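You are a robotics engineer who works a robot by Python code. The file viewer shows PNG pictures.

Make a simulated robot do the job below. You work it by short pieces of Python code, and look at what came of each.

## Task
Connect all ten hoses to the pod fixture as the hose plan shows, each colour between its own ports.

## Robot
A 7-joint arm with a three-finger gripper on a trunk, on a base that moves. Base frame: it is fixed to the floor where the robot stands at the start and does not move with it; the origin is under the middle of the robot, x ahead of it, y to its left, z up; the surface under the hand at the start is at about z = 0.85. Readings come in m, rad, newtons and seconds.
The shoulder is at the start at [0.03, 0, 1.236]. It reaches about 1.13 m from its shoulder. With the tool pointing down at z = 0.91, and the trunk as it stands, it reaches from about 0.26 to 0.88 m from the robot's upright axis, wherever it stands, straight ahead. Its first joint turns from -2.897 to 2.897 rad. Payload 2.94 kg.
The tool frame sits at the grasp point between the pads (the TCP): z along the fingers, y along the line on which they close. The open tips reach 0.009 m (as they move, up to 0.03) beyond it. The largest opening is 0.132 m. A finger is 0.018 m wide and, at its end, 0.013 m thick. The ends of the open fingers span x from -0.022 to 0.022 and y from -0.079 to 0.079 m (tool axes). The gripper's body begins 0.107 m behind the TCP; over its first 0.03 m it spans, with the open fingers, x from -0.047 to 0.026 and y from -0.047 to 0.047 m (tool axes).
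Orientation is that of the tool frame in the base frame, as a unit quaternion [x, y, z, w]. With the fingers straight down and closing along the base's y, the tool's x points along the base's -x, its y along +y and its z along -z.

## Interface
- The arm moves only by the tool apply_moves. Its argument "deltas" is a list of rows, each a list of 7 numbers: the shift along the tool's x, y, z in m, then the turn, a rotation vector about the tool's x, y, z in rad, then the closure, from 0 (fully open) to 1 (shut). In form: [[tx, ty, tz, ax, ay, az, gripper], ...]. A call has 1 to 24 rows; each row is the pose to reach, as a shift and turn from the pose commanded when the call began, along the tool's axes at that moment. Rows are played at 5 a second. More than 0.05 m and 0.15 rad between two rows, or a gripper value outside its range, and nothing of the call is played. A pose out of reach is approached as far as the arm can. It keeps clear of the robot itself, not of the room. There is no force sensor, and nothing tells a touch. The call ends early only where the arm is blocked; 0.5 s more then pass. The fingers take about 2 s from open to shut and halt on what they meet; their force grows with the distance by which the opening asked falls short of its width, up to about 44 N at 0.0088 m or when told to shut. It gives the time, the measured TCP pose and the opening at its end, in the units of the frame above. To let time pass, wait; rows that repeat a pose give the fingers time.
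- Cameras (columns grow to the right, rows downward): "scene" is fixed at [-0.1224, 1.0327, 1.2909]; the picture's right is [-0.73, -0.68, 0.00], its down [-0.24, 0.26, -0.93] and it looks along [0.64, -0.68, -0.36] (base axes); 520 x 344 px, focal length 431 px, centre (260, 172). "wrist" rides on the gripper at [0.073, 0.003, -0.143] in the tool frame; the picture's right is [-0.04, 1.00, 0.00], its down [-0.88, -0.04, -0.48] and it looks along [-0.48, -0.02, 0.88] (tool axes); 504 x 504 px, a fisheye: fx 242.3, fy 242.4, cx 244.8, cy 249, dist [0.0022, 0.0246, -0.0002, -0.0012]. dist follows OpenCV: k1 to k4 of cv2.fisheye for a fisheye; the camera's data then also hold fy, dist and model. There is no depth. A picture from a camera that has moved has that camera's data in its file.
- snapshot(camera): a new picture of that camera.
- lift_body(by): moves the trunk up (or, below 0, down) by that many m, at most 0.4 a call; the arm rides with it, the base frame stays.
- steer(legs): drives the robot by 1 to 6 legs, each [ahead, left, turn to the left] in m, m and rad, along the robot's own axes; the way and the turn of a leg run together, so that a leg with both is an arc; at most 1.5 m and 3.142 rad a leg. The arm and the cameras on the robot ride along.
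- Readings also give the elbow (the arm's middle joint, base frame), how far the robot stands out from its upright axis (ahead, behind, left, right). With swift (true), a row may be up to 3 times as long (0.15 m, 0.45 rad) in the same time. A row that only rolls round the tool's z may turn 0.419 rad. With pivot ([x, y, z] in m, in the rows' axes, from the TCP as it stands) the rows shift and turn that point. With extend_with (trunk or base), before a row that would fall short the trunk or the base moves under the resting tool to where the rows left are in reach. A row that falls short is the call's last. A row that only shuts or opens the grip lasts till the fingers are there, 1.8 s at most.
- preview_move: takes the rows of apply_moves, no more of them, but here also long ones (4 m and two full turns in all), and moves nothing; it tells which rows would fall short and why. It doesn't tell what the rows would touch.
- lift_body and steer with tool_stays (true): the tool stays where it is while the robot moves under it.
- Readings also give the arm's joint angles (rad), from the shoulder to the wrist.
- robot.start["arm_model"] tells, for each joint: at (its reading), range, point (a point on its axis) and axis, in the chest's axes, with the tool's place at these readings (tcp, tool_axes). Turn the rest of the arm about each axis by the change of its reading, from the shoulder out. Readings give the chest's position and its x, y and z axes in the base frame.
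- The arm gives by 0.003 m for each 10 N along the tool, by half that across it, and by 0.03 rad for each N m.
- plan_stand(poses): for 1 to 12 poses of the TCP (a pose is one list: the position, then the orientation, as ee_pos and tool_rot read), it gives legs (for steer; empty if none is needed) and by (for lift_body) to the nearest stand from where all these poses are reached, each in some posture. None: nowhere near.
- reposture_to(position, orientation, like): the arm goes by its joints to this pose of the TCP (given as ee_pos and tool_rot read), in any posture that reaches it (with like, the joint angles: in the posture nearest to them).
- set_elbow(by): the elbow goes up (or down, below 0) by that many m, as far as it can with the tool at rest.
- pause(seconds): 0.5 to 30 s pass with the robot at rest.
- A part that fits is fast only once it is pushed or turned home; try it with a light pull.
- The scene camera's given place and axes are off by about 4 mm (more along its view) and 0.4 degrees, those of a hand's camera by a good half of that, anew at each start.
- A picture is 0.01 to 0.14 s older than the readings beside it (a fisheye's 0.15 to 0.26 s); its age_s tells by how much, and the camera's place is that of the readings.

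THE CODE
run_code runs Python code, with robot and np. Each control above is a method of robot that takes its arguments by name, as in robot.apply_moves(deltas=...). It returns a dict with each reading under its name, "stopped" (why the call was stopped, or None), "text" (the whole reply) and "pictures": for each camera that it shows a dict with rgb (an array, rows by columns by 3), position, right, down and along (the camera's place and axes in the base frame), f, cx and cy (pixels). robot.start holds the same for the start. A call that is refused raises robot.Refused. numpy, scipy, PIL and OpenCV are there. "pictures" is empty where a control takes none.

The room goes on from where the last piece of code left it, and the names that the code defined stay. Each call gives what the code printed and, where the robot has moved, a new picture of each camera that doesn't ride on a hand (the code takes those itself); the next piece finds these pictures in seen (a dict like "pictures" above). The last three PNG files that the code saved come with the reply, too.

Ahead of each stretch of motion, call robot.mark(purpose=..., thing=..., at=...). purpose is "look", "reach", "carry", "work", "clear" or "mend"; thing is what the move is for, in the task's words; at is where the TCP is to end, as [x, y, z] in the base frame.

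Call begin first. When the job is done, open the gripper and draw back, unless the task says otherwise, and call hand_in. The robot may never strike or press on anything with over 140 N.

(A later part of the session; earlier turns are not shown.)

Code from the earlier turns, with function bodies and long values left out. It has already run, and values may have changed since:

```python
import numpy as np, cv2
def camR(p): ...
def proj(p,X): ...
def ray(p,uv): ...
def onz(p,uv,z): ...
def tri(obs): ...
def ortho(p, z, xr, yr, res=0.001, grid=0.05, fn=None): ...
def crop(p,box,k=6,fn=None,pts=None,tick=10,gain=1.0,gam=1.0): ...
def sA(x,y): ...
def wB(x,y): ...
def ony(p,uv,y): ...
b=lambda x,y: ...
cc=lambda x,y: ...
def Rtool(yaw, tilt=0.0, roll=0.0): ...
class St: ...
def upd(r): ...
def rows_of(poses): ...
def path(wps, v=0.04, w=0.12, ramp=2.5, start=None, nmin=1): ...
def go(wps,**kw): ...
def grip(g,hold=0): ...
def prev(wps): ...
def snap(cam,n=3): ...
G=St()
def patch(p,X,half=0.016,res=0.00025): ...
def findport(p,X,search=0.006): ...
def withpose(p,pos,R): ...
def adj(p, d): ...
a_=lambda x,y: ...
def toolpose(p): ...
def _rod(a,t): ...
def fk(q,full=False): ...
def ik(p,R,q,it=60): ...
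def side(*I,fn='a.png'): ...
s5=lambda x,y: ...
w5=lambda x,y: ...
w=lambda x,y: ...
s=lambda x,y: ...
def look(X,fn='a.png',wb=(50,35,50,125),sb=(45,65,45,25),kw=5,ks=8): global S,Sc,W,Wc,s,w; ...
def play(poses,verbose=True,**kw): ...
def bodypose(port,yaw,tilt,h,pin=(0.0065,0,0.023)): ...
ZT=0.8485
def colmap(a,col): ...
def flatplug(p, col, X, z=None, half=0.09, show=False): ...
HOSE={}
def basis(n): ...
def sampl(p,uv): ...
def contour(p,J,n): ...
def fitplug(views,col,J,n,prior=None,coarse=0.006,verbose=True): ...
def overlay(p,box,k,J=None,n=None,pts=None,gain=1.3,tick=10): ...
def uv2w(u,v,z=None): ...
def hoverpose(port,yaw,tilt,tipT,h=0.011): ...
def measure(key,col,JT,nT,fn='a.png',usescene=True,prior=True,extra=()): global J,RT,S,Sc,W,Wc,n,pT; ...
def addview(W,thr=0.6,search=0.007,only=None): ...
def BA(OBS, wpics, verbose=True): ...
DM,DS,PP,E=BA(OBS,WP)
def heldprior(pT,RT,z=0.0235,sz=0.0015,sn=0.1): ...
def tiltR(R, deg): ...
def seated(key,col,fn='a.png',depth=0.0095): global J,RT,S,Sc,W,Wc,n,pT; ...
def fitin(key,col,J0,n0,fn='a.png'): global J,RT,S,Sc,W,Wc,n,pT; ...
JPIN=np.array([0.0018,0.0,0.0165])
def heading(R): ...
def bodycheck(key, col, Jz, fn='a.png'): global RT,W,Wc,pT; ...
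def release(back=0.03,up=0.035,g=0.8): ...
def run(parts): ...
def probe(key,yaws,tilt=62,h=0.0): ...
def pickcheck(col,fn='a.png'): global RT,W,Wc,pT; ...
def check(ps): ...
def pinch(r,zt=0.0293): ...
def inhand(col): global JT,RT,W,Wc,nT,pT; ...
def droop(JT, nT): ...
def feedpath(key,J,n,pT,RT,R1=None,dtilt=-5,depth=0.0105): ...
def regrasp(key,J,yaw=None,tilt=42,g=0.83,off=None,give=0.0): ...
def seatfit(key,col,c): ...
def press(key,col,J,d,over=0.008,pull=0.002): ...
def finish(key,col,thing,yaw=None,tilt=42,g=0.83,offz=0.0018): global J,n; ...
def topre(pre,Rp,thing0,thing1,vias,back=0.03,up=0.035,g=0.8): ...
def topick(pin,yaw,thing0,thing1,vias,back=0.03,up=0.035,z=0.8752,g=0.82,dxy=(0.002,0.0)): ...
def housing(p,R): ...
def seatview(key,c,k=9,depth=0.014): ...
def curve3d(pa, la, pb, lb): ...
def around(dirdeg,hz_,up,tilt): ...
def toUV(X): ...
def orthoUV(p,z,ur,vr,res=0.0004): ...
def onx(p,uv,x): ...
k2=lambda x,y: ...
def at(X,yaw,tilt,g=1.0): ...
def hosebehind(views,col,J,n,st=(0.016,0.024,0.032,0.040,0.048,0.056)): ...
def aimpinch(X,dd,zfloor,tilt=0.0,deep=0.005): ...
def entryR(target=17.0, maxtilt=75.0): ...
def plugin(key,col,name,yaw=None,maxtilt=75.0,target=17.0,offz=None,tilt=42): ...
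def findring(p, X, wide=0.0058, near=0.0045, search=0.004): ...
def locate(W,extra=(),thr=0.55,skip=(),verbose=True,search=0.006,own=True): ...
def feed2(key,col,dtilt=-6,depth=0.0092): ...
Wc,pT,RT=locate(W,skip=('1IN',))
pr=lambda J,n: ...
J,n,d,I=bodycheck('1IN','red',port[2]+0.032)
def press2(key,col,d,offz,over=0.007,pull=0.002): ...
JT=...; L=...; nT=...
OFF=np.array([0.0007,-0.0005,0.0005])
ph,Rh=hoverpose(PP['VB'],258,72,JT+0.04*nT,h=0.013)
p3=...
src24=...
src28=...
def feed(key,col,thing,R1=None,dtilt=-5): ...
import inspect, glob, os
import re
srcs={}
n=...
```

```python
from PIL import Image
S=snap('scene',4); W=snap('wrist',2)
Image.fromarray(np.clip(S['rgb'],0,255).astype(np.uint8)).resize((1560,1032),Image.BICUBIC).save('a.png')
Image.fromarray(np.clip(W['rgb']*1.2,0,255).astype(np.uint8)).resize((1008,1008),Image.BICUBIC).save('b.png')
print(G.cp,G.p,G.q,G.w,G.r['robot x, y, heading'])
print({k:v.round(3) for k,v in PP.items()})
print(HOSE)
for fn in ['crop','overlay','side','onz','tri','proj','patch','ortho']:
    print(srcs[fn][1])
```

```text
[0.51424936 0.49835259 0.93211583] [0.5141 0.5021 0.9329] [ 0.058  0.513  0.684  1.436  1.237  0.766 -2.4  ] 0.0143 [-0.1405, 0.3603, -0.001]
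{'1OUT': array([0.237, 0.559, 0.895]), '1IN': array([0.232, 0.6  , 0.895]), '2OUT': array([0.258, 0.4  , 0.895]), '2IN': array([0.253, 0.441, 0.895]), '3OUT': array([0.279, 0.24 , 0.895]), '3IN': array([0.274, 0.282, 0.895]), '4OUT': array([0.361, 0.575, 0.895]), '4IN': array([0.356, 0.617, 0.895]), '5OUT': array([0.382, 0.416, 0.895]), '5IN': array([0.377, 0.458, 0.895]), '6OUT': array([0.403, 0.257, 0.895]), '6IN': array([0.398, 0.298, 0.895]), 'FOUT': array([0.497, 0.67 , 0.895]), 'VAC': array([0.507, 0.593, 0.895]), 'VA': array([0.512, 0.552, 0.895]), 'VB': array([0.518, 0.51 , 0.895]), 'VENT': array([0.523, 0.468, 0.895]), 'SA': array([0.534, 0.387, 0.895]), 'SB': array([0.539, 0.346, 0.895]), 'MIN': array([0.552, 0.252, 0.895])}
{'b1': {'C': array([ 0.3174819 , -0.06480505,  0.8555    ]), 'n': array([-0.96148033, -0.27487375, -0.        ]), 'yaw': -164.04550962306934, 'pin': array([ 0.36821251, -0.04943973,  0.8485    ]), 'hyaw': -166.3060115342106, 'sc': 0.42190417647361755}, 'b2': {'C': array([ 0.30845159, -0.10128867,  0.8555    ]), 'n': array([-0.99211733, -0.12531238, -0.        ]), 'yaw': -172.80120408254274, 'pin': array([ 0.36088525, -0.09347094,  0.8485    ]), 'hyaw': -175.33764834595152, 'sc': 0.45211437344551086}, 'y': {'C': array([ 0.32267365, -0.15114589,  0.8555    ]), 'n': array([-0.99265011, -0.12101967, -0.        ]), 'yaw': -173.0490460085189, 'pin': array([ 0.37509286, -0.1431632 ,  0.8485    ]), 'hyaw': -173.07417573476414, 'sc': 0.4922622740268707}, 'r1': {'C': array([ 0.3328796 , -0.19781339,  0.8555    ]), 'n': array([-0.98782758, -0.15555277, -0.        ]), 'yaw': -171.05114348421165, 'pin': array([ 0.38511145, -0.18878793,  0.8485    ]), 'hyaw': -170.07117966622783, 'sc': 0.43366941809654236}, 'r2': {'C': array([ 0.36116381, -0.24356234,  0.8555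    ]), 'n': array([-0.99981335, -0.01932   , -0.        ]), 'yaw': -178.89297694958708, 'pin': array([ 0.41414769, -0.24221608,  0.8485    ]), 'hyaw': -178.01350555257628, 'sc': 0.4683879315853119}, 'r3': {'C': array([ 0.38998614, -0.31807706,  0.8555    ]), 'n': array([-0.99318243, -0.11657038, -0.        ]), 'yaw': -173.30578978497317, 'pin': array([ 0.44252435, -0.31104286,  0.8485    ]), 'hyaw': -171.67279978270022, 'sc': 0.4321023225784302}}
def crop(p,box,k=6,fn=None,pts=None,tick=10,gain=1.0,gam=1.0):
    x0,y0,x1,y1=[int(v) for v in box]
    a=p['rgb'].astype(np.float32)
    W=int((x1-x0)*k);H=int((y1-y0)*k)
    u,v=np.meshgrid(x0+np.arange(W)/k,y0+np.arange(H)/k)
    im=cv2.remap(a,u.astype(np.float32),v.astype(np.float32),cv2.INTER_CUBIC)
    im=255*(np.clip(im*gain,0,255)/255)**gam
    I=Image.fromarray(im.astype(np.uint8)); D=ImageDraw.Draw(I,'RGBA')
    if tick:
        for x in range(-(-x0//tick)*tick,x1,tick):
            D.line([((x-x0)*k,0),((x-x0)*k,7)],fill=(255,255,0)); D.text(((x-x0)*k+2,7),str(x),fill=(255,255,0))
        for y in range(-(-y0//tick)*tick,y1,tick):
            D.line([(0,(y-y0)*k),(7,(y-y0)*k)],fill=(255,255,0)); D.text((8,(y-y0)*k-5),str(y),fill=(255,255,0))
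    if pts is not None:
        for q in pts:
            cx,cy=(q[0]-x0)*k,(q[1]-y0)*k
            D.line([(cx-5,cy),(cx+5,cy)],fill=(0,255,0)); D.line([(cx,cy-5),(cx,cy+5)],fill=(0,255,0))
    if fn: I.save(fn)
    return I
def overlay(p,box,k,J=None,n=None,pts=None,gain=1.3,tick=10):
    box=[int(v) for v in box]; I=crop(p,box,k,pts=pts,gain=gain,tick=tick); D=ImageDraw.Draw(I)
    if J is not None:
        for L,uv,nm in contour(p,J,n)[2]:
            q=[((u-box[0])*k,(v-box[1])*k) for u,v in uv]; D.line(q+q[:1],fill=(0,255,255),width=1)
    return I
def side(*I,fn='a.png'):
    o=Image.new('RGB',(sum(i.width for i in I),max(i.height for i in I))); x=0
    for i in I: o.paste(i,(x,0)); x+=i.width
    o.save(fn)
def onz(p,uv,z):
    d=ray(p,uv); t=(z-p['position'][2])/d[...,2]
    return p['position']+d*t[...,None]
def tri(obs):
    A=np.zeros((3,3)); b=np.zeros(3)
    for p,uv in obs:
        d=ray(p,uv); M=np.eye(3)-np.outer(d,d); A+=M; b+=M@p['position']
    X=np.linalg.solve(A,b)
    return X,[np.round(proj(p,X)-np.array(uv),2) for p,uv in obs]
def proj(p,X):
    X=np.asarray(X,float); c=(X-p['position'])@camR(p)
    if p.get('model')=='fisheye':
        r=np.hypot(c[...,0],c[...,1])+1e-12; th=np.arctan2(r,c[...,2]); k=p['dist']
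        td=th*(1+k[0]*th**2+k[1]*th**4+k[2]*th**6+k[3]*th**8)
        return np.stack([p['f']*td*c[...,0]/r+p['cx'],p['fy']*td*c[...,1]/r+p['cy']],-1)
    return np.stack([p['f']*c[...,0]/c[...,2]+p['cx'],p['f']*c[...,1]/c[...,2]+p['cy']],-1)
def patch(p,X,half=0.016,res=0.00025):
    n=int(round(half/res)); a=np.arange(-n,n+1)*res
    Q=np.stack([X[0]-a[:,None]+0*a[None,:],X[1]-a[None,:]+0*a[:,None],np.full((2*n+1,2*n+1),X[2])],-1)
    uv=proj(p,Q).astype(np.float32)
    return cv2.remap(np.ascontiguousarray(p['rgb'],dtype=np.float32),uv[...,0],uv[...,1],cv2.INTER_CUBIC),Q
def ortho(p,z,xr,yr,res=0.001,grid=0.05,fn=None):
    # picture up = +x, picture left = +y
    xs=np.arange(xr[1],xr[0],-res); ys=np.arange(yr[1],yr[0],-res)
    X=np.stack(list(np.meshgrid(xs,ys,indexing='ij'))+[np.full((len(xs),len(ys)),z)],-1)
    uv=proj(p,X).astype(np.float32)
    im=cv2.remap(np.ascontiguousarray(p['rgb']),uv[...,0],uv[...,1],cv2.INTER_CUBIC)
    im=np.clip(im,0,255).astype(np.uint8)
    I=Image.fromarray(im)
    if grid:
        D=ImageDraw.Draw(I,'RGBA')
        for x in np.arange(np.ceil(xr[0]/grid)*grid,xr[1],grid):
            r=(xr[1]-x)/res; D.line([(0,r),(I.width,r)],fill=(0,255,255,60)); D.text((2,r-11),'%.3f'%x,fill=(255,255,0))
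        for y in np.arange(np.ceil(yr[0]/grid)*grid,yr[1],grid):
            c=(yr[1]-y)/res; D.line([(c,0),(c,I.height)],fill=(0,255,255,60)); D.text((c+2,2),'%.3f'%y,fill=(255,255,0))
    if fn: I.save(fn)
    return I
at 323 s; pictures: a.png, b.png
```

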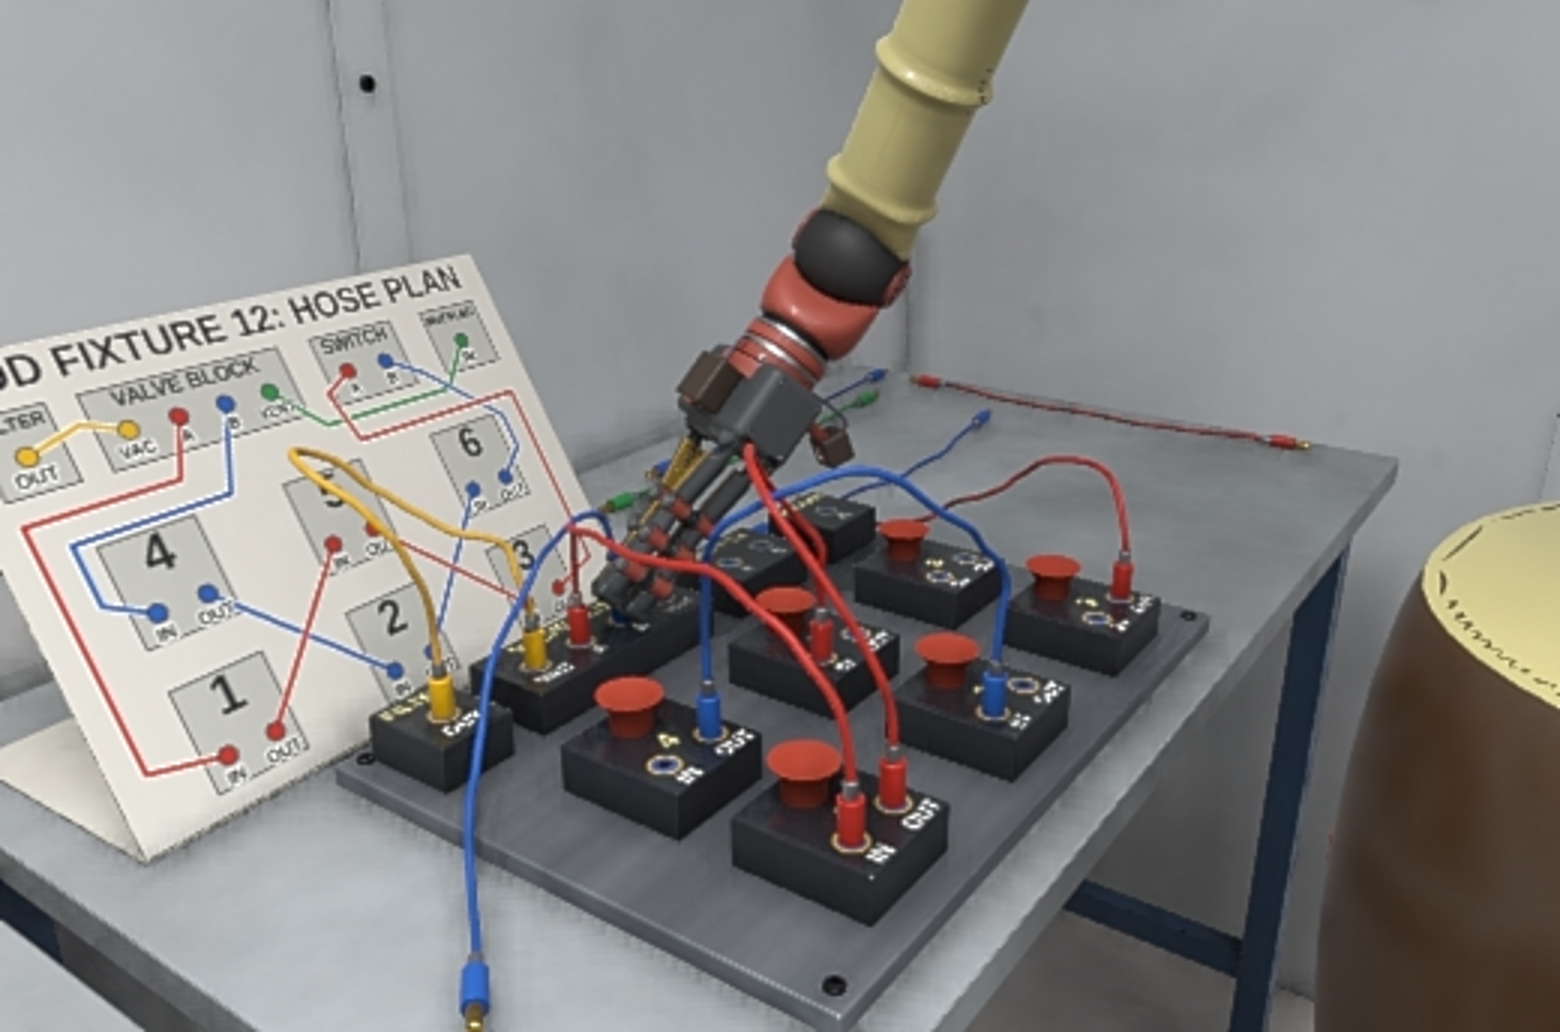

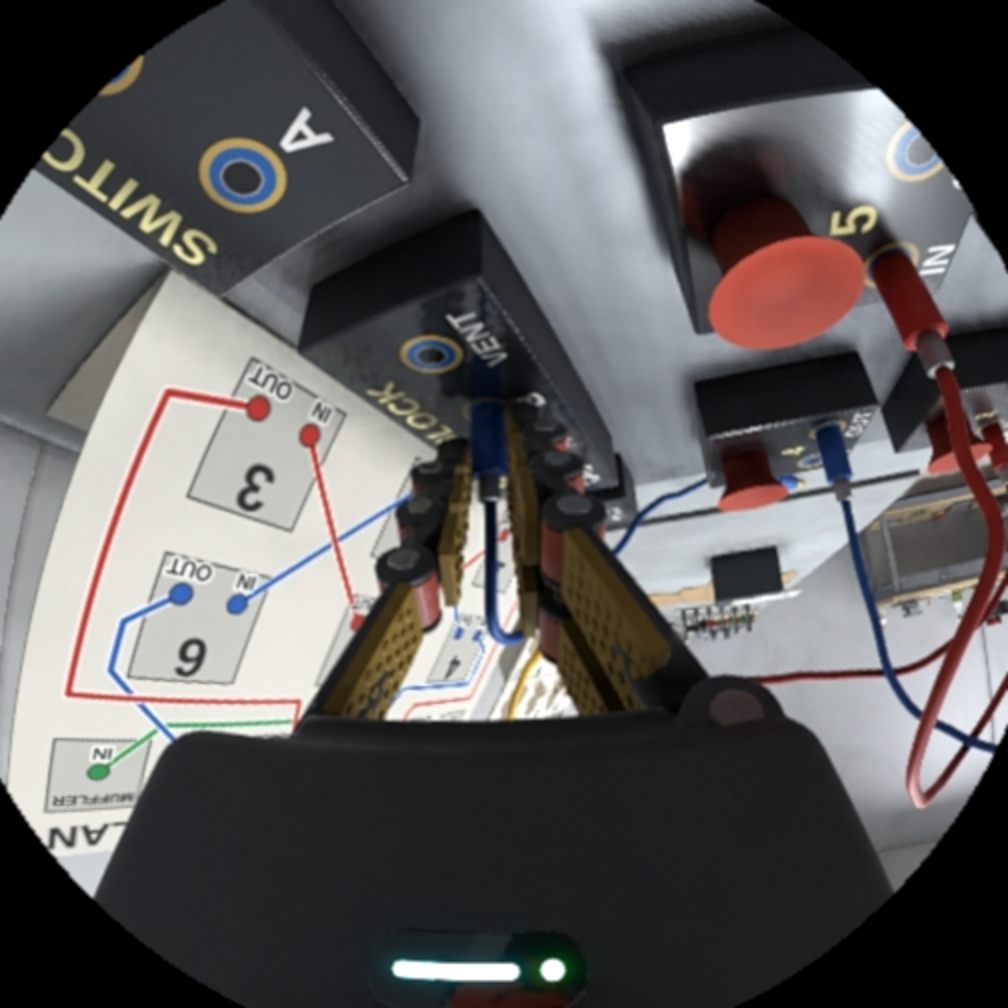

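```python
Sc=adj(S,DS); Wc,pT,RT=locate(W,skip=('VB',))
for uv in [(158,340),(158,329),(158,319),(157,300),(157,280),(159,255)]:
    print(uv,onz(Sc,np.array(uv,float),ZT+0.007).round(4))
side(crop(S,(125,230,205,344),7),crop(W,(300,210,420,290),6,gain=1.3))
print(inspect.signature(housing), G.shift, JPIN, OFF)
```

```text
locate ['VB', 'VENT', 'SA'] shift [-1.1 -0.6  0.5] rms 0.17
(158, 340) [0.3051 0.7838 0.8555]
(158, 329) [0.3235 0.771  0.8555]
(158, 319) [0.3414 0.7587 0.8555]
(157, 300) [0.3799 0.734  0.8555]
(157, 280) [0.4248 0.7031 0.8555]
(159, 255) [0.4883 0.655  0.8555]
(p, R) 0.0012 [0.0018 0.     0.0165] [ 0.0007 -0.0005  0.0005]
at 323 s; pictures: a.png
```

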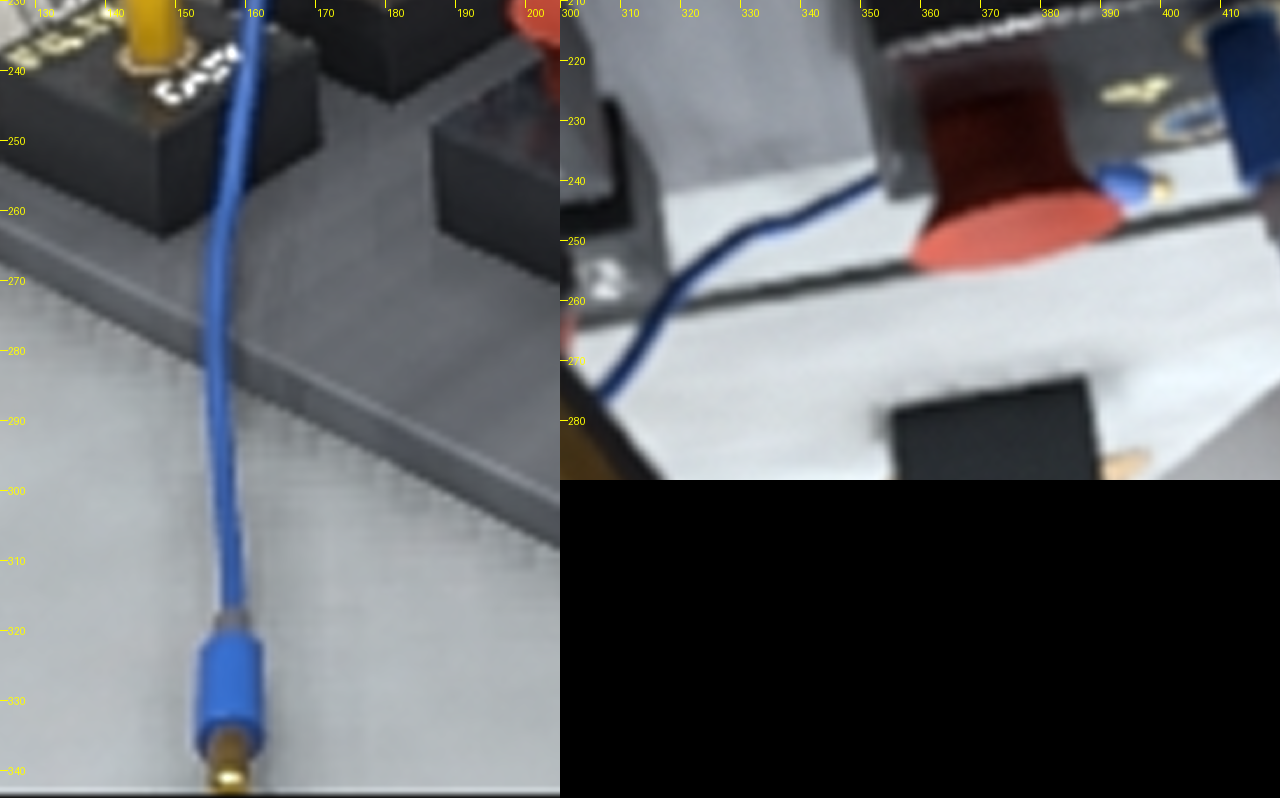

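```python
print(tri([(Sc,(158,340)),(Wc,(400,241))]))
print(tri([(Sc,(158,329)),(Wc,(393,240))]))
for uv,X in curve3d(Wc,[(352,240),(345,243),(338,246.5),(330,249),(320,257),(314,266),(308,275)],Sc,[(158,319),(157,300),(155.7,280),(156.7,265),(159,250),(162,230),(168,208),(175,195),(183,183)]): print(uv,X.round(4),np.round(toUV(X),0))
print(np.round(toUV(np.array([0.3235,0.771,0.8555])),0),np.round(toUV(np.array([0.367,0.741,0.8555])),0))
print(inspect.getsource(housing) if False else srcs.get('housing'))
```

```text
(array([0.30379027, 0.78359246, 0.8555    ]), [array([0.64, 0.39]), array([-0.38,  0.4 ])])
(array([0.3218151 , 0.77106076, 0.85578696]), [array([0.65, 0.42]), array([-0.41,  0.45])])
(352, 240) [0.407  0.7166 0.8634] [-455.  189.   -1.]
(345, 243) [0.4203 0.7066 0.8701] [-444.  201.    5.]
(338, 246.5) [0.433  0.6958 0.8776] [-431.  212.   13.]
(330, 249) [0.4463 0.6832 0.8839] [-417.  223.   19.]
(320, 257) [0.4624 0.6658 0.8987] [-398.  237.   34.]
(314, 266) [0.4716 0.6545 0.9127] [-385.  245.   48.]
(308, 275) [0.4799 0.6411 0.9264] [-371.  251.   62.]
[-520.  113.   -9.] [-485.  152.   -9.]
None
at 323 s; pictures: none, as the robot has not moved
```

```python
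pre=np.array([0.3645,0.742,ZT+0.079])
ok=topre(pre,Rtool(146),'blue plug in VB','free end of the blue hose from VB',
  [(np.array([0.497,0.44,1.05]),Rtool(252,32)),(np.array([0.46,0.50,1.16]),Rtool(228,10)),(np.array([0.385,0.69,1.13]),Rtool(170,0)),(pre+[0,0,0.07],Rtool(146))])
print(ok)
W=snap('wrist',2); S=snap('scene',3); Sc=adj(S,DS); Wc,pT,RT=locate(W)
r=flatplug(Wc,'blue',(0.322,0.771)); print(r, ((pT-G.cp)*1000).round(1), np.round(toUV(r['pin'])))
side(crop(W,(130,60,390,360),3,gain=1.2,tick=20),crop(S,(100,180,240,344),5,tick=20))
```

```text
t=325.3 p=[0.4964 0.4421 1.0559] err(mm)=[-1.2  1.   4.4] rot(deg)=[-0.27 -0.14 -0.25] w=0.0263 q=[ 0.1   0.31  0.51  1.62  0.85  0.76 -2.  ]
t=329.4 p=[0.3655 0.7439 0.9273] err(mm)=[ 0.4  0.8 -1.7] rot(deg)=[-0.25 -0.04 -0.08] w=0.0263 q=[-0.68  0.57  0.43  1.52 -0.    0.61  1.28]
True
locate ['4IN'] shift [ 0.9  1.  -0.6] rms 0.08
{'C': array([0.3239212 , 0.77065368, 0.8555    ]), 'n': array([-0.80413721,  0.59444373,  0.        ]), 'yaw': 143.5270132149697, 'pin': array([0.36755103, 0.7405152 , 0.8485    ]), 'hyaw': 148.24073845584786, 'sc': 0.754211962223053} [0.2 2.2 0.3] [-484.  153.  -16.]
at 329 s; pictures: scene, a.png
```

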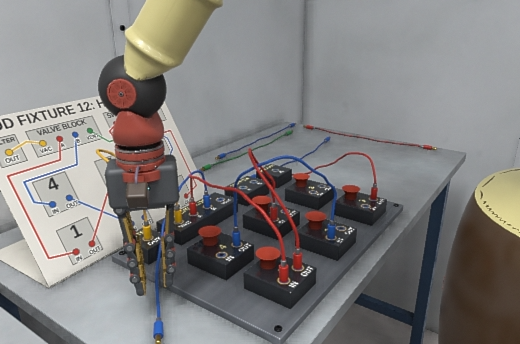

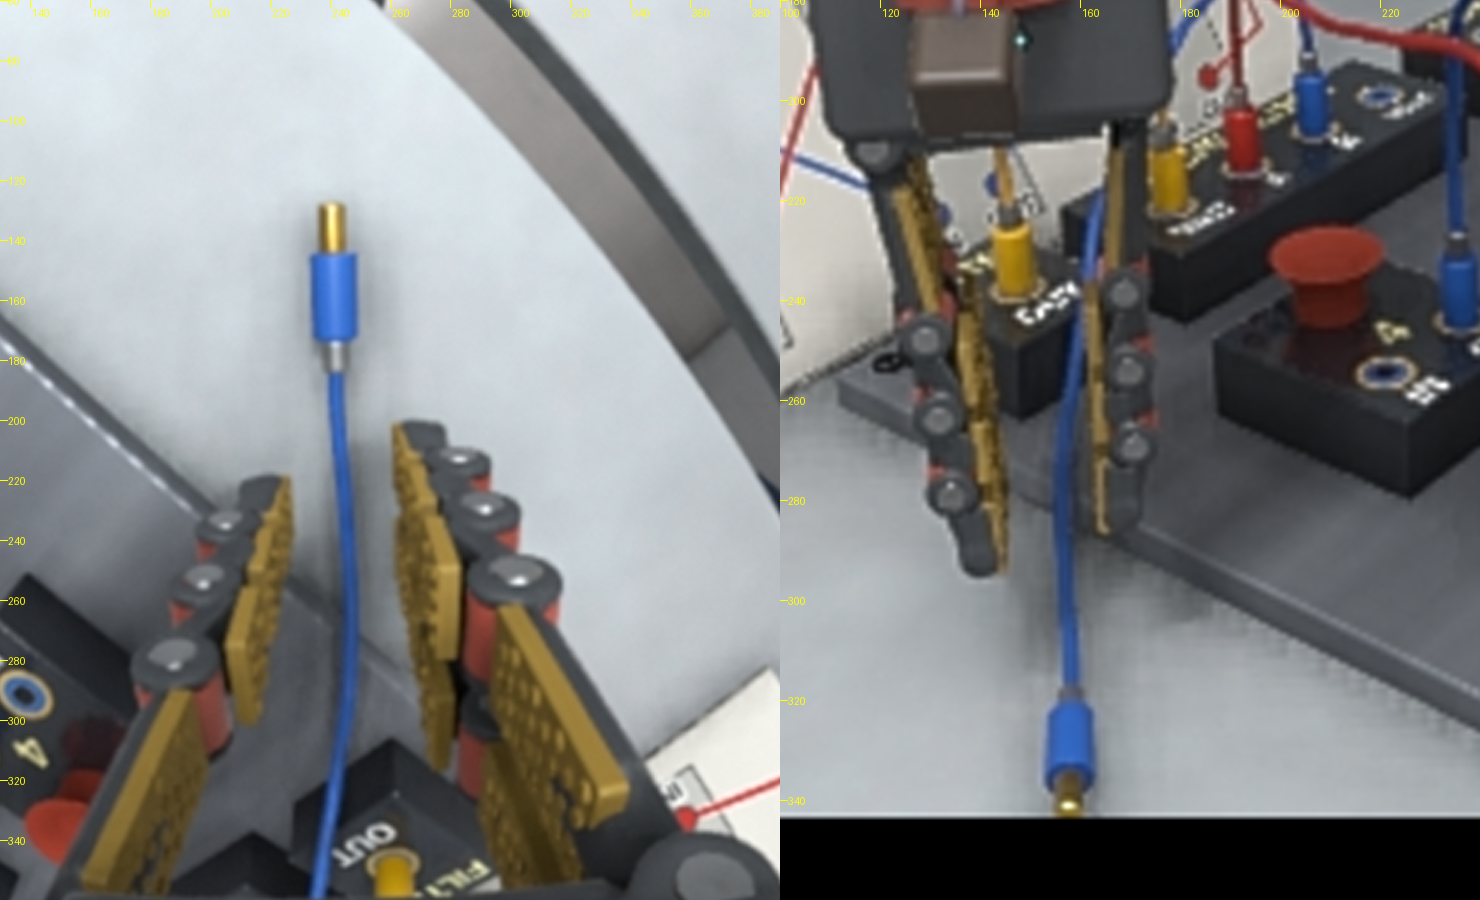

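```python
pk=r['pin']+[0,0,0.0312]-(pT-G.cp); Rp=Rtool(147)
robot.mark(purpose='reach',thing='free end of the blue hose from VB',at=[float(x) for x in pk])
ps=path([(pk,Rp,0.86)],v=0.025,ramp=1.3)+[(pk,Rp,1.0)]
play(ps)
inhand('blue')
print((pT-G.cp)*1000)
crop(W,(180,110,310,290),4,'a.png',gain=1.3,tick=20)
ph,Rh=hoverpose(PP['4IN'],103,70,JT+0.04*nT,h=0.013); print(ph, housing(ph,Rh))
```

```text
t=331.4 p=[0.3684 0.7421 0.8804] err(mm)=[ 0.5  2.7 -0.5] rot(deg)=[-0.07 -0.22 -0.35] w=0.0030 q=[-0.67  0.64  0.46  1.49 -0.    0.54  1.26]
in hand [41.9 -1.  23.6] [0.999 0.028 0.034]
[2.07253933 3.54580768 0.56513697]
[0.35617936 0.61269346 0.99319689] (array([0.32091888, 0.77975698, 0.97179898]), np.float64(0.9577321182114987))
at 332 s; pictures: scene, a.png
```

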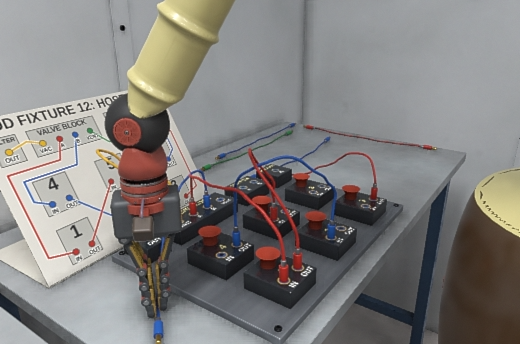

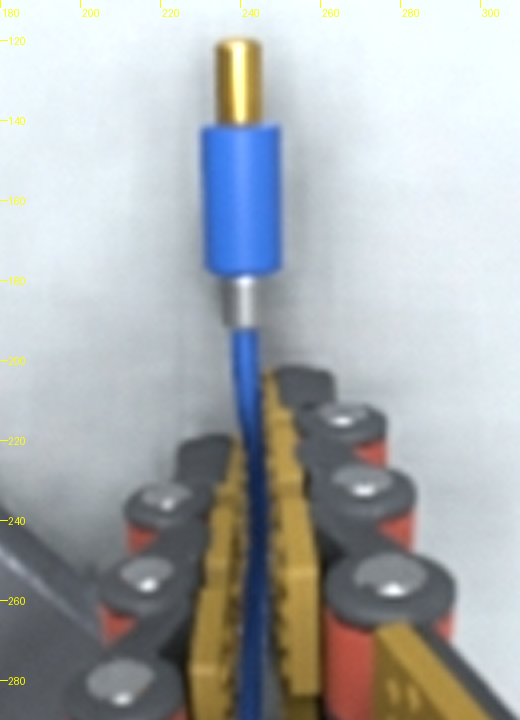

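```python
JT,nT=droop(JT,nT)
ph,Rh=hoverpose(PP['4IN'],104,70,JT+0.04*nT,h=0.013)
ps=path([(np.array([0.368,0.728,0.955]),Rtool(140,20),1.0),(np.array([0.360,0.655,1.025]),Rtool(116,55),1.0),(ph+[0,0,0.012],Rh,1.0),(ph,Rh,1.0)],v=0.03,w=0.12,ramp=2)
print(len(ps),check(ps))
if check(ps):
    robot.mark(purpose='carry',thing='blue hose to 4 IN',at=[float(x) for x in ph]); play(ps)
    measure('4IN','blue',JT,nT)
```

```text
15 True
t=334.8 p=[0.3636 0.6169 0.9951] err(mm)=[-0.3  2.2  0.9] rot(deg)=[-0.31 -0.29 -0.34] w=0.0030 q=[-0.88  0.8   0.5   1.28 -0.86  1.59  2.7 ]
locate ['4IN'] shift [-0.2  0.3 -0.7] rms 0.03
fit edges [45, 46] rms 0.26
JT [41.5 -4.3 22.3] nT [ 0.994 -0.097  0.042] tip-port [-0.1  3.2 14. ] lean 18.3 true-cmd [1.4 3.1 1.1]
at 335 s; pictures: scene, a.png
```

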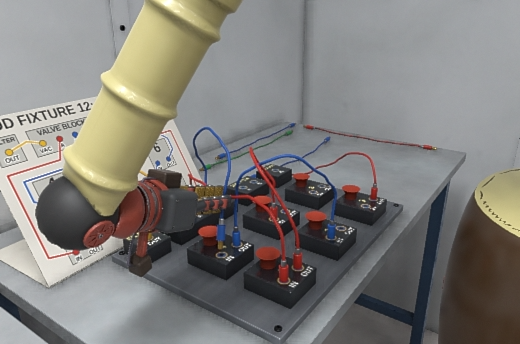

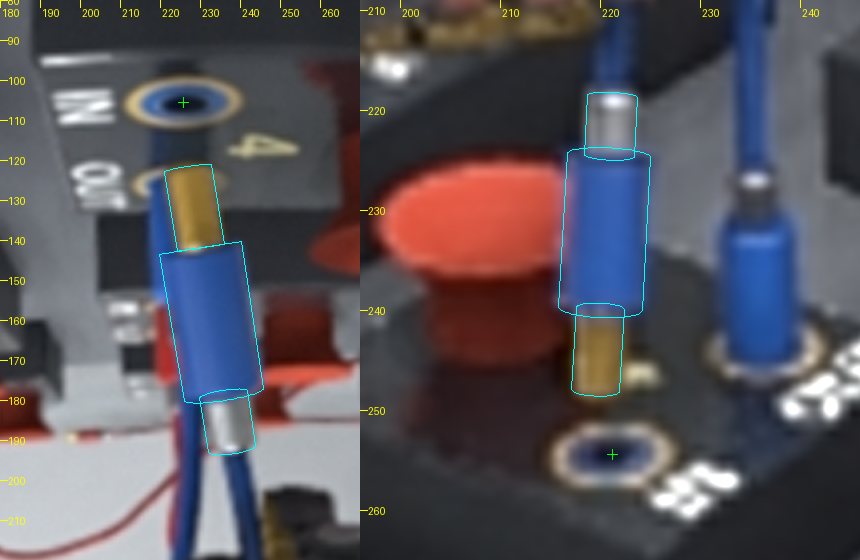

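```python
plugin('4IN','blue','blue')
```

```text
tilt 70.5 lean 17.1 housing bottom 45
t=336.8 p=[0.3565 0.6138 0.9777] err(mm)=[-1.3  2.6  0.1] rot(deg)=[-0.21 -0.15 -0.37] w=0.0030 q=[-0.88  0.81  0.52  1.28 -0.85  1.56  2.8 ]
locate ['4IN'] shift [ 0.2  0.5 -1.5] rms 0.06
fit edges [37, 35] rms 0.27
JT [39.8 -4.8 20.5] tip-port [-0.   0.9 -1.5] lean 14.3 true-cmd [1.9 3.4 1. ]
t=338.2 p=[0.3573 0.6166 0.9727] err(mm)=[1.  2.2 0.5] rot(deg)=[-0.17 -0.19 -0.32] w=0.0030 q=[-0.87  0.74  0.49  1.36 -0.81  1.41  2.78]
locate ['4IN'] shift [0.8 0.  0.2] rms 0.04
fit edges [31, 29] rms 0.30
JT [36.6 -4.1 14.5] tip-port [ 0.4  0.  -2.4] lean 7.2 true-cmd [1.6 3.2 0.9]
False
at 338 s; pictures: scene, b.png, a.png
```

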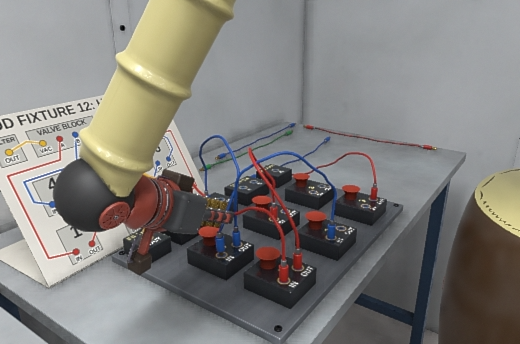

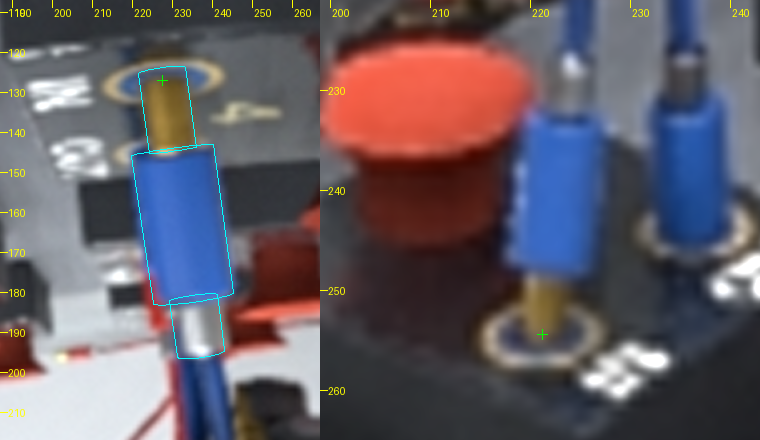

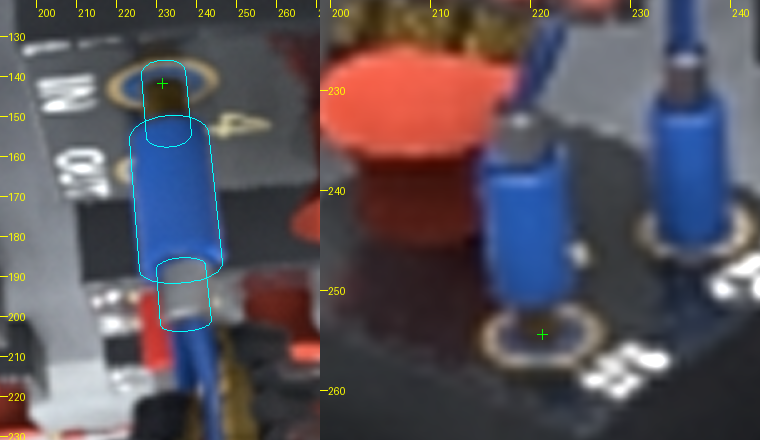

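```python
print(n, RT.T@n, J-PP['4IN'], heading(G.cR))
side(crop(W,(190,120,290,260),6,gain=1.7),crop(S,(195,195,250,268),11,gain=1.4))
```

```text
[ 0.03829124 -0.11945179 -0.99210133] [ 0.80158614 -0.05611149  0.59524042] [-0.00115541  0.00482392  0.03725918] 102.59310090254226
at 338 s; pictures: a.png
```

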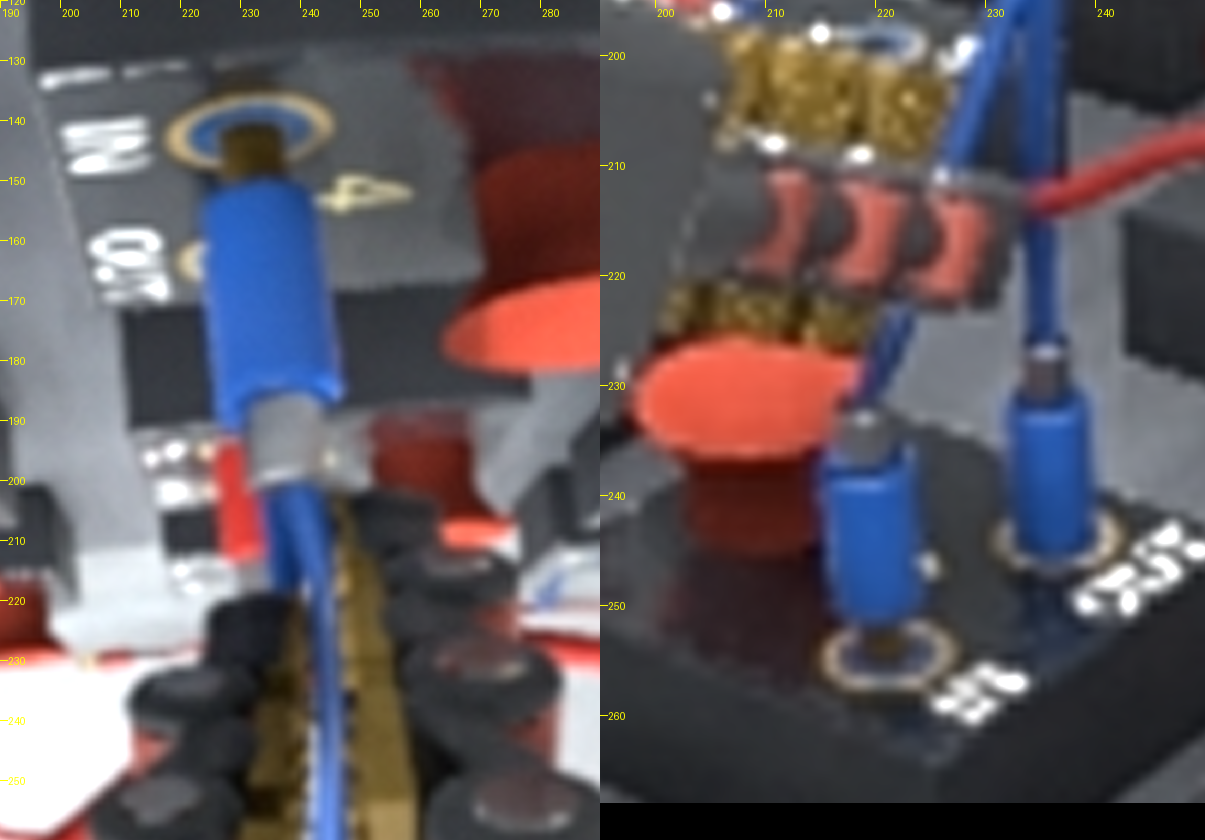

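```python
F=J-0.0105*n; d=PP['4IN']-F; d[2]=0
p1=G.cp+d*0.9+[0,0,0.001]
robot.mark(purpose='work',thing='blue into 4IN',at=[float(x) for x in p1])
play(path([(p1,G.cR,1.0)],v=0.002,ramp=1.0))
fitin('4IN','blue',PP['4IN']+[0,0,0.035],[0,0,-1],smax=0.029); print(n)
```

```text
t=339.1 p=[0.357  0.6116 0.9746] err(mm)=[-0.7  2.6  1.4] rot(deg)=[-0.17 -0.19 -0.32] w=0.0030 q=[-0.86  0.73  0.5   1.37 -0.82  1.41  2.79]
locate ['4IN'] shift [ 0.8  0.8 -1.5] rms 0.07
fit edges [31, 30] rms 0.28
JT [36.8 -4.3 15.1] tip-port [ 0.2  0.1 -2.7] lean 0.5 true-cmd [1.2 4.4 0.5]
[ 0.00838213  0.00171936 -0.99996339]
at 339 s; pictures: scene, a.png
```

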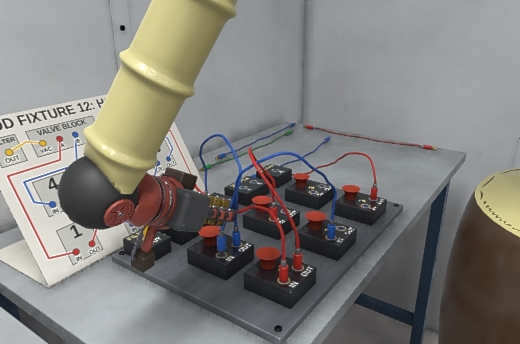

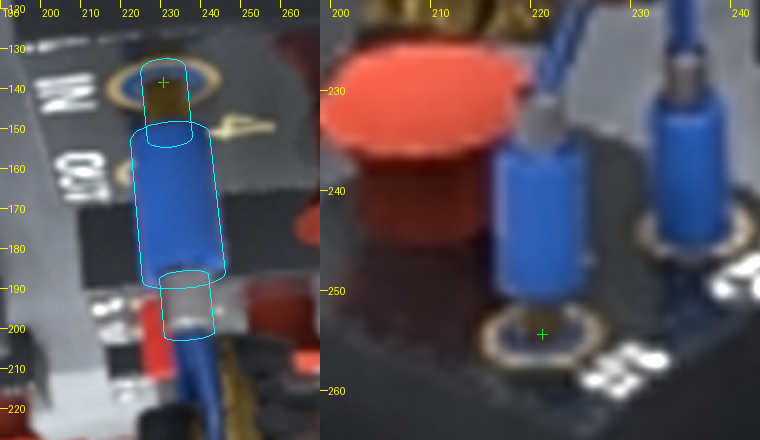

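```python
F=J-0.0105*n; FT=G.cR.T@(F-pT); wps=[]
for dt,dz in ((10,-0.001),(16,-0.005)):
    R=tiltR(G.cR,dt); wps.append((G.cp+(G.cR-R)@FT+[0,-0.0005,dz],R,1.0))
ps=path(wps,v=0.003,w=0.06,ramp=1.0); print(len(ps),housing(*ps[-1][:2]))
if check(ps):
    play(ps); fitin('4IN','blue',PP['4IN']+[0,0,0.034],[0,0,-1],smax=0.029); print(n)
```

```text
6 (array([0.3247914 , 0.77981215, 0.92649128]), np.float64(0.9106601226912503))
t=340.8 p=[0.3546 0.6179 0.9699] err(mm)=[-1.3  1.4  1.5] rot(deg)=[ 0.24 -0.14 -0.23] w=0.0030 q=[-0.9   0.92  0.47  1.24 -0.88  1.66  2.82]
locate [] shift [0. 0. 0.] rms 0.00
fit edges [29, 30] rms 0.43
JT [37.9 -3.8  6.3] tip-port [-2.2  0.7 -4.3] lean 3.6 true-cmd [-0.6  1.9  2.4]
[ 0.01722582 -0.06057169 -0.9980152 ]
at 341 s; pictures: scene, a.png
```

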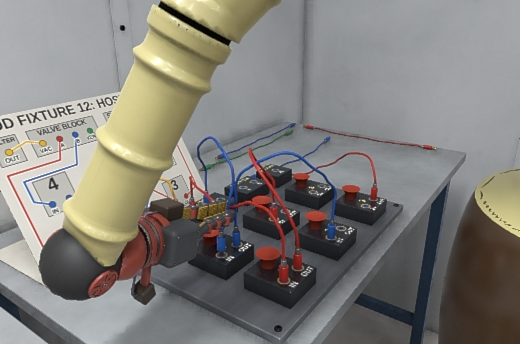

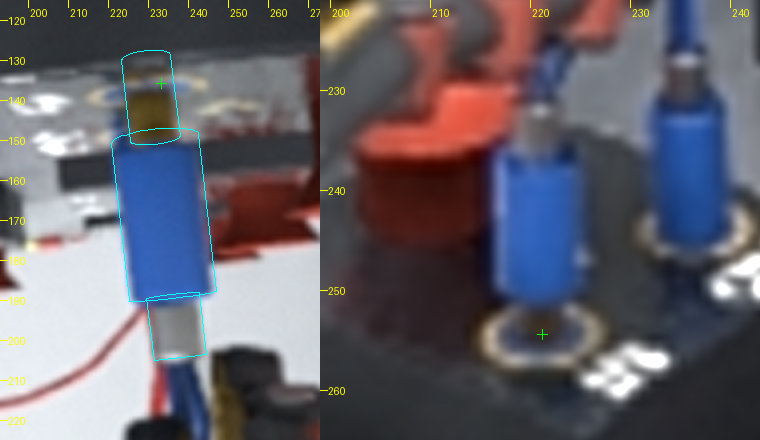

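```python
pT=G.cp+np.array([0.0012,0.003,0.0012]); J=PP['4IN']+[0,0,0.0368]
finish('4IN','blue','blue plug in 4IN',yaw=104,offz=0.0012)
```

```text
t=344.6 p=[0.3536 0.6265 0.9465] err(mm)=[0.6 2.3 0.7] rot(deg)=[-0.05 -0.26 -0.15] w=0.0223 q=[-0.81  0.61  0.53  1.45 -0.69  1.11  2.63]
locate ['4IN'] shift [ 0.1  1.1 -1.9] rms 0.08
fit edges [29] rms 0.25
depth 1.3 JT [ 1.5 -2.2 14.6] true-cmd [2.4 3.  1.5]
look first
at 345 s; pictures: scene, a.png
```

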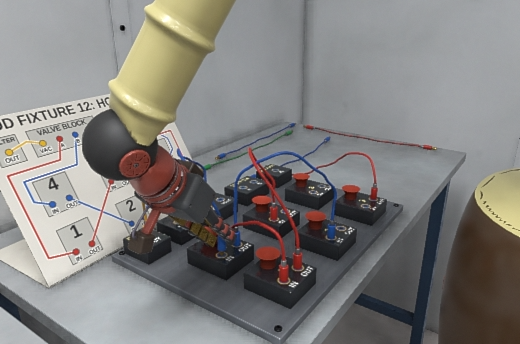

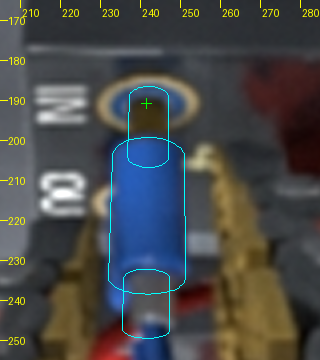

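```python
S=snap('scene',4); Sc=adj(S,DS); port=PP['4IN']
pr=lambda J,n: np.r_[(J+n*(port[2]-J[2])/n[2]-port)[:2]/0.0005]
J,n=fitplug([Wc,Sc],'blue',J,n,pr,coarse=0.002,smax=0.028)
print(n,np.degrees(np.arccos(-n[2])),((J+0.04*n-port)*1000).round(1),(RT.T@(J-pT)*1000).round(1))
us=proj(Sc,port)
side(overlay(Wc,(205,165,285,275),7,J,n,pts=[proj(Wc,port)],gain=1.7),overlay(Sc,(us[0]-25,us[1]-45,us[0]+25,us[1]+11),13,J,n,pts=[us],gain=1.5))
```

```text
fit edges [30, 29] rms 0.23
[ 0.03187893  0.04899341 -0.99829023] 3.350955208091155 [ 0.5  0.2 -2. ] [ 0.2 -2.3 16.7]
at 345 s; pictures: a.png
```

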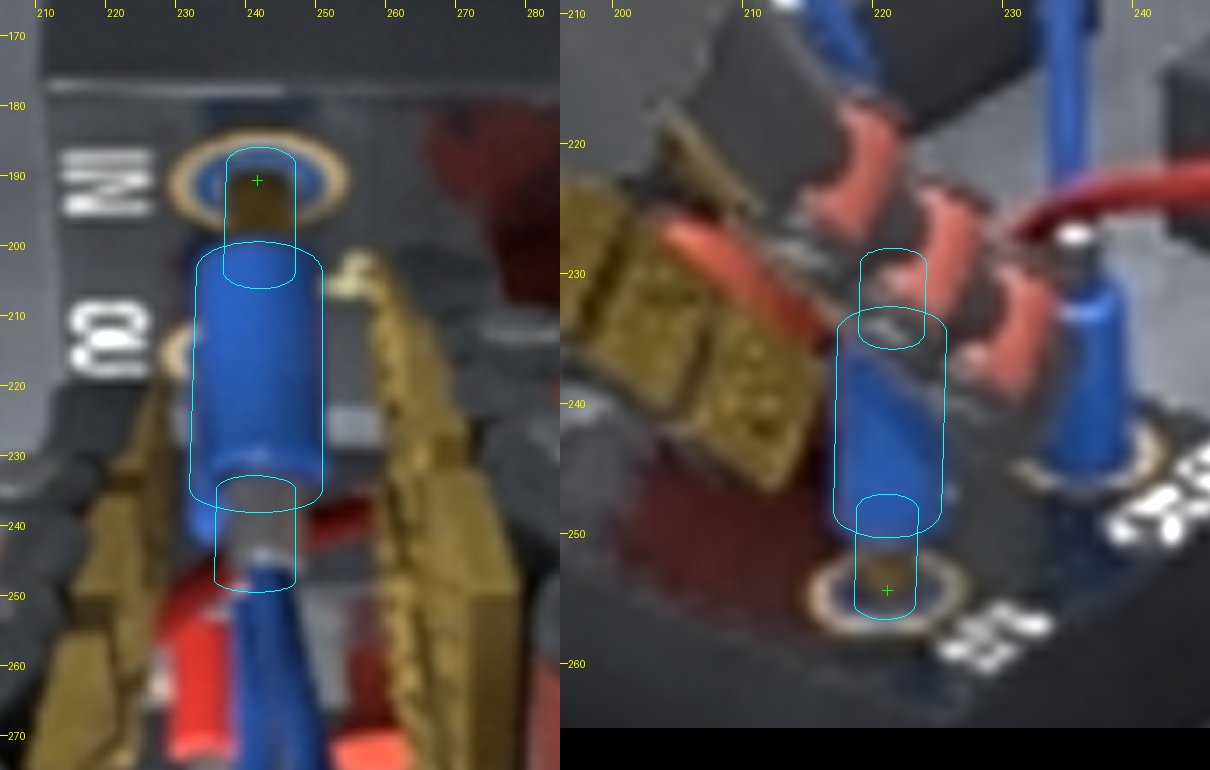

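```python
def gripright(key,col,thing,down=0.007):
    # grip the standing plug as it is, turn it upright about the mouth and push it part of the way
    global J,n
    port=PP[key]; y=RT[:,1]; off=pT-G.cp
    d=J-(pT+RT@JPIN); d=d-y*(d@y)+y*((port+[0,0,0.02]-pT)@y); p=G.cp+d; R=G.cR
    h=-R[:,2]*[1,1,0]; h/=np.linalg.norm(h); lean=np.degrees(np.arctan2(n@h,-n[2])); print('lean away %.1f'%lean,'shift',(d*1000).round(1))
    M=J+n*(port[2]-J[2])/n[2]; M=M-y*((M-port)@y); MT=R.T@(M-(p+off)); R1=tiltR(R,lean*0.95); p1=port-R1@MT-off
    ps=[(p,R,0.88),(p,R,1.0),(p,R,1.0)]+path([(p1+[0,0,-0.0015],R1,1.0),(p1+[0,0,-down],R1,1.0)],v=0.0035,w=0.05,ramp=1.0,start=(p,R,1.0))
    robot.mark(purpose='work',thing=thing,at=[float(x) for x in ps[-1][0]]); play(ps)
    J,n,d,I=bodycheck(key,col,J[2]-down); side(I); return d
open('h29.py','w').write('')
d=gripright('4IN','blue','blue plug in 4IN')
```

```text
lean away 2.3 shift [-0.8 -1.5  0.9]
t=346.9 p=[0.3529 0.6253 0.9425] err(mm)=[1.1 0.8 3.2] rot(deg)=[-0.61 -0.2  -0.27] w=0.0136 q=[-0.82  0.64  0.53  1.42 -0.7   1.15  2.65]
locate ['4IN'] shift [ 1.1  0.6 -0.6] rms 0.06
fit edges [30] rms 0.39
depth 6.7 JT [ 2.3 -0.9 16.1] true-cmd [2.9 1.9 3.7]
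at 347 s; pictures: scene, a.png
```

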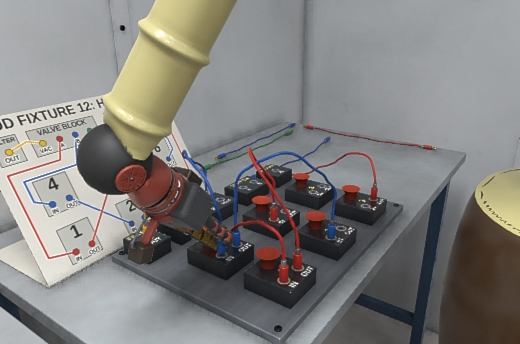

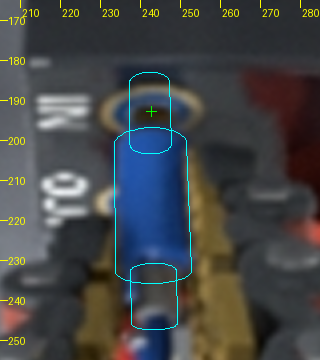

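```python
press2('4IN','blue',d,0.0015)
```

```text
t=347.9 p=[0.3528 0.6263 0.9369] err(mm)=[1.  1.8 9.1] rot(deg)=[-0.99 -0.69 -0.27] w=0.0136 q=[-0.82  0.66  0.53  1.41 -0.71  1.15  2.66]
t=348.7 p=[0.353  0.6261 0.937 ] err(mm)=[ 1.2  1.6 -0.2] rot(deg)=[-0.68 -0.47 -0.25] w=0.0136 q=[-0.82  0.65  0.53  1.42 -0.71  1.14  2.66]
travel 6.4, give on push 7.4, rise on pull 0.15, give on pull -1.8, depth 14.2
at 349 s; pictures: scene, a.png
```

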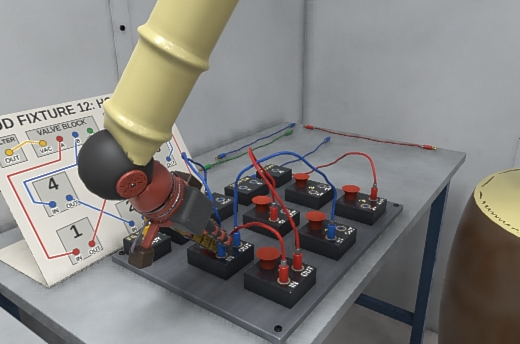

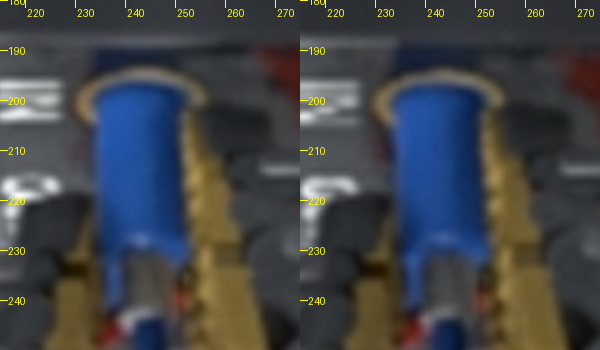

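```python
print(G.r['text'])
def probe2(base,items):
    b=np.array(G.r['robot x, y, heading']); sh=np.array([b[0]-base[0],b[1]-base[1],0]); out=[]
    for key,yaw in items:
        if isinstance(key,str):
            ps=[]
            for tilt,h in ((72,0.01),(62,-0.005)):
                p,R=hoverpose(PP[key],yaw,tilt,np.array([0.079,-0.005,0.024]),h=h); ps.append((p+sh,R,1))
            R2=Rtool(yaw,42); ps.append((PP[key]+[0,0,0.02]-R2@JPIN+sh,R2,1)); p,R=ps[0][:2]
        else:
            p=np.array([key[0],key[1],0.877])+sh; R=Rtool(yaw); ps=[(p,R,1)]
        via=(np.array([0.40,0.50,1.15]),Rtool(180,10),1); via2=(p+[0,0,0.12],Rtool(yaw,0 if not isinstance(key,str) else 40),1)
        t=robot.preview_move(deltas=rows_of([via,via2]+ps))['text']
        out.append('%s@%d:%s'%(key,yaw,'ok' if 'every row' in t else ('BODY' if 'body' in t else 'NO')))
    print(base,' '.join(out))
items=[((0.644,0.223),100),('6IN',172),((0.4425,-0.311),188),('5OUT',208),((0.6,0.0),300),('2OUT',175),((0.66,0.25),330),('3IN',172),('3IN',190),((0.79,0.237),100),('VENT',255),('SA',275),((0.833,0.148),100),('SB',245),('6OUT',245),('6OUT',265),('MIN',255)]
for b in [(0,0),(-0.02,0.02),(-0.02,-0.04)]: probe2(b,items)
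```

```text
clock: 348.7
ee_pos: [0.353, 0.6261, 0.937]
tool_rot: [0.571, 0.726, -0.234, 0.302]
grip_width: 0.0136
joint angles: [-0.824, 0.646, 0.534, 1.421, -0.71, 1.143, 2.663]
elbow: [0.1308, 0.6206, 1.4626]
joints allow a turn about the tool's z of: [0.349, -5.585]
trunk travel left (down, up): [-0.303, 0.237]
robot x, y, heading: [-0.1405, 0.3604, -0.001]
stands out: [0.523, 0.293, 0.508, 0.27]
chest position: [-0.1343, 0.3655, 1.2372]
chest axes: [[1.0, -0.0005, -0.0051], [0.0004, 1.0, -0.0043], [0.0051, 0.0043, 1.0]]
(0, 0) (0.644, 0.223)@100:ok 6IN@172:ok (0.4425, -0.311)@188:ok 5OUT@208:ok (0.6, 0.0)@300:NO 2OUT@175:BODY (0.66, 0.25)@330:NO 3IN@172:BODY 3IN@190:BODY (0.79, 0.237)@100:ok VENT@255:ok SA@275:ok (0.833, 0.148)@100:ok SB@245:ok 6OUT@245:ok 6OUT@265:ok MIN@255:ok
(-0.02, 0.02) (0.644, 0.223)@100:ok 6IN@172:ok (0.4425, -0.311)@188:ok 5OUT@208:ok (0.6, 0.0)@300:NO 2OUT@175:BODY (0.66, 0.25)@330:NO 3IN@172:BODY 3IN@190:BODY (0.79, 0.237)@100:ok VENT@255:ok SA@275:ok (0.833, 0.148)@100:ok SB@245:ok 6OUT@245:ok 6OUT@265:ok MIN@255:ok
(-0.02, -0.04) (0.644, 0.223)@100:ok 6IN@172:ok (0.4425, -0.311)@188:ok 5OUT@208:ok (0.6, 0.0)@300:NO 2OUT@175:BODY (0.66, 0.25)@330:NO 3IN@172:BODY 3IN@190:BODY (0.79, 0.237)@100:ok VENT@255:ok SA@275:ok (0.833, 0.148)@100:ok SB@245:ok 6OUT@245:ok 6OUT@265:ok MIN@255:ok
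at 349 s; pictures: scene
```

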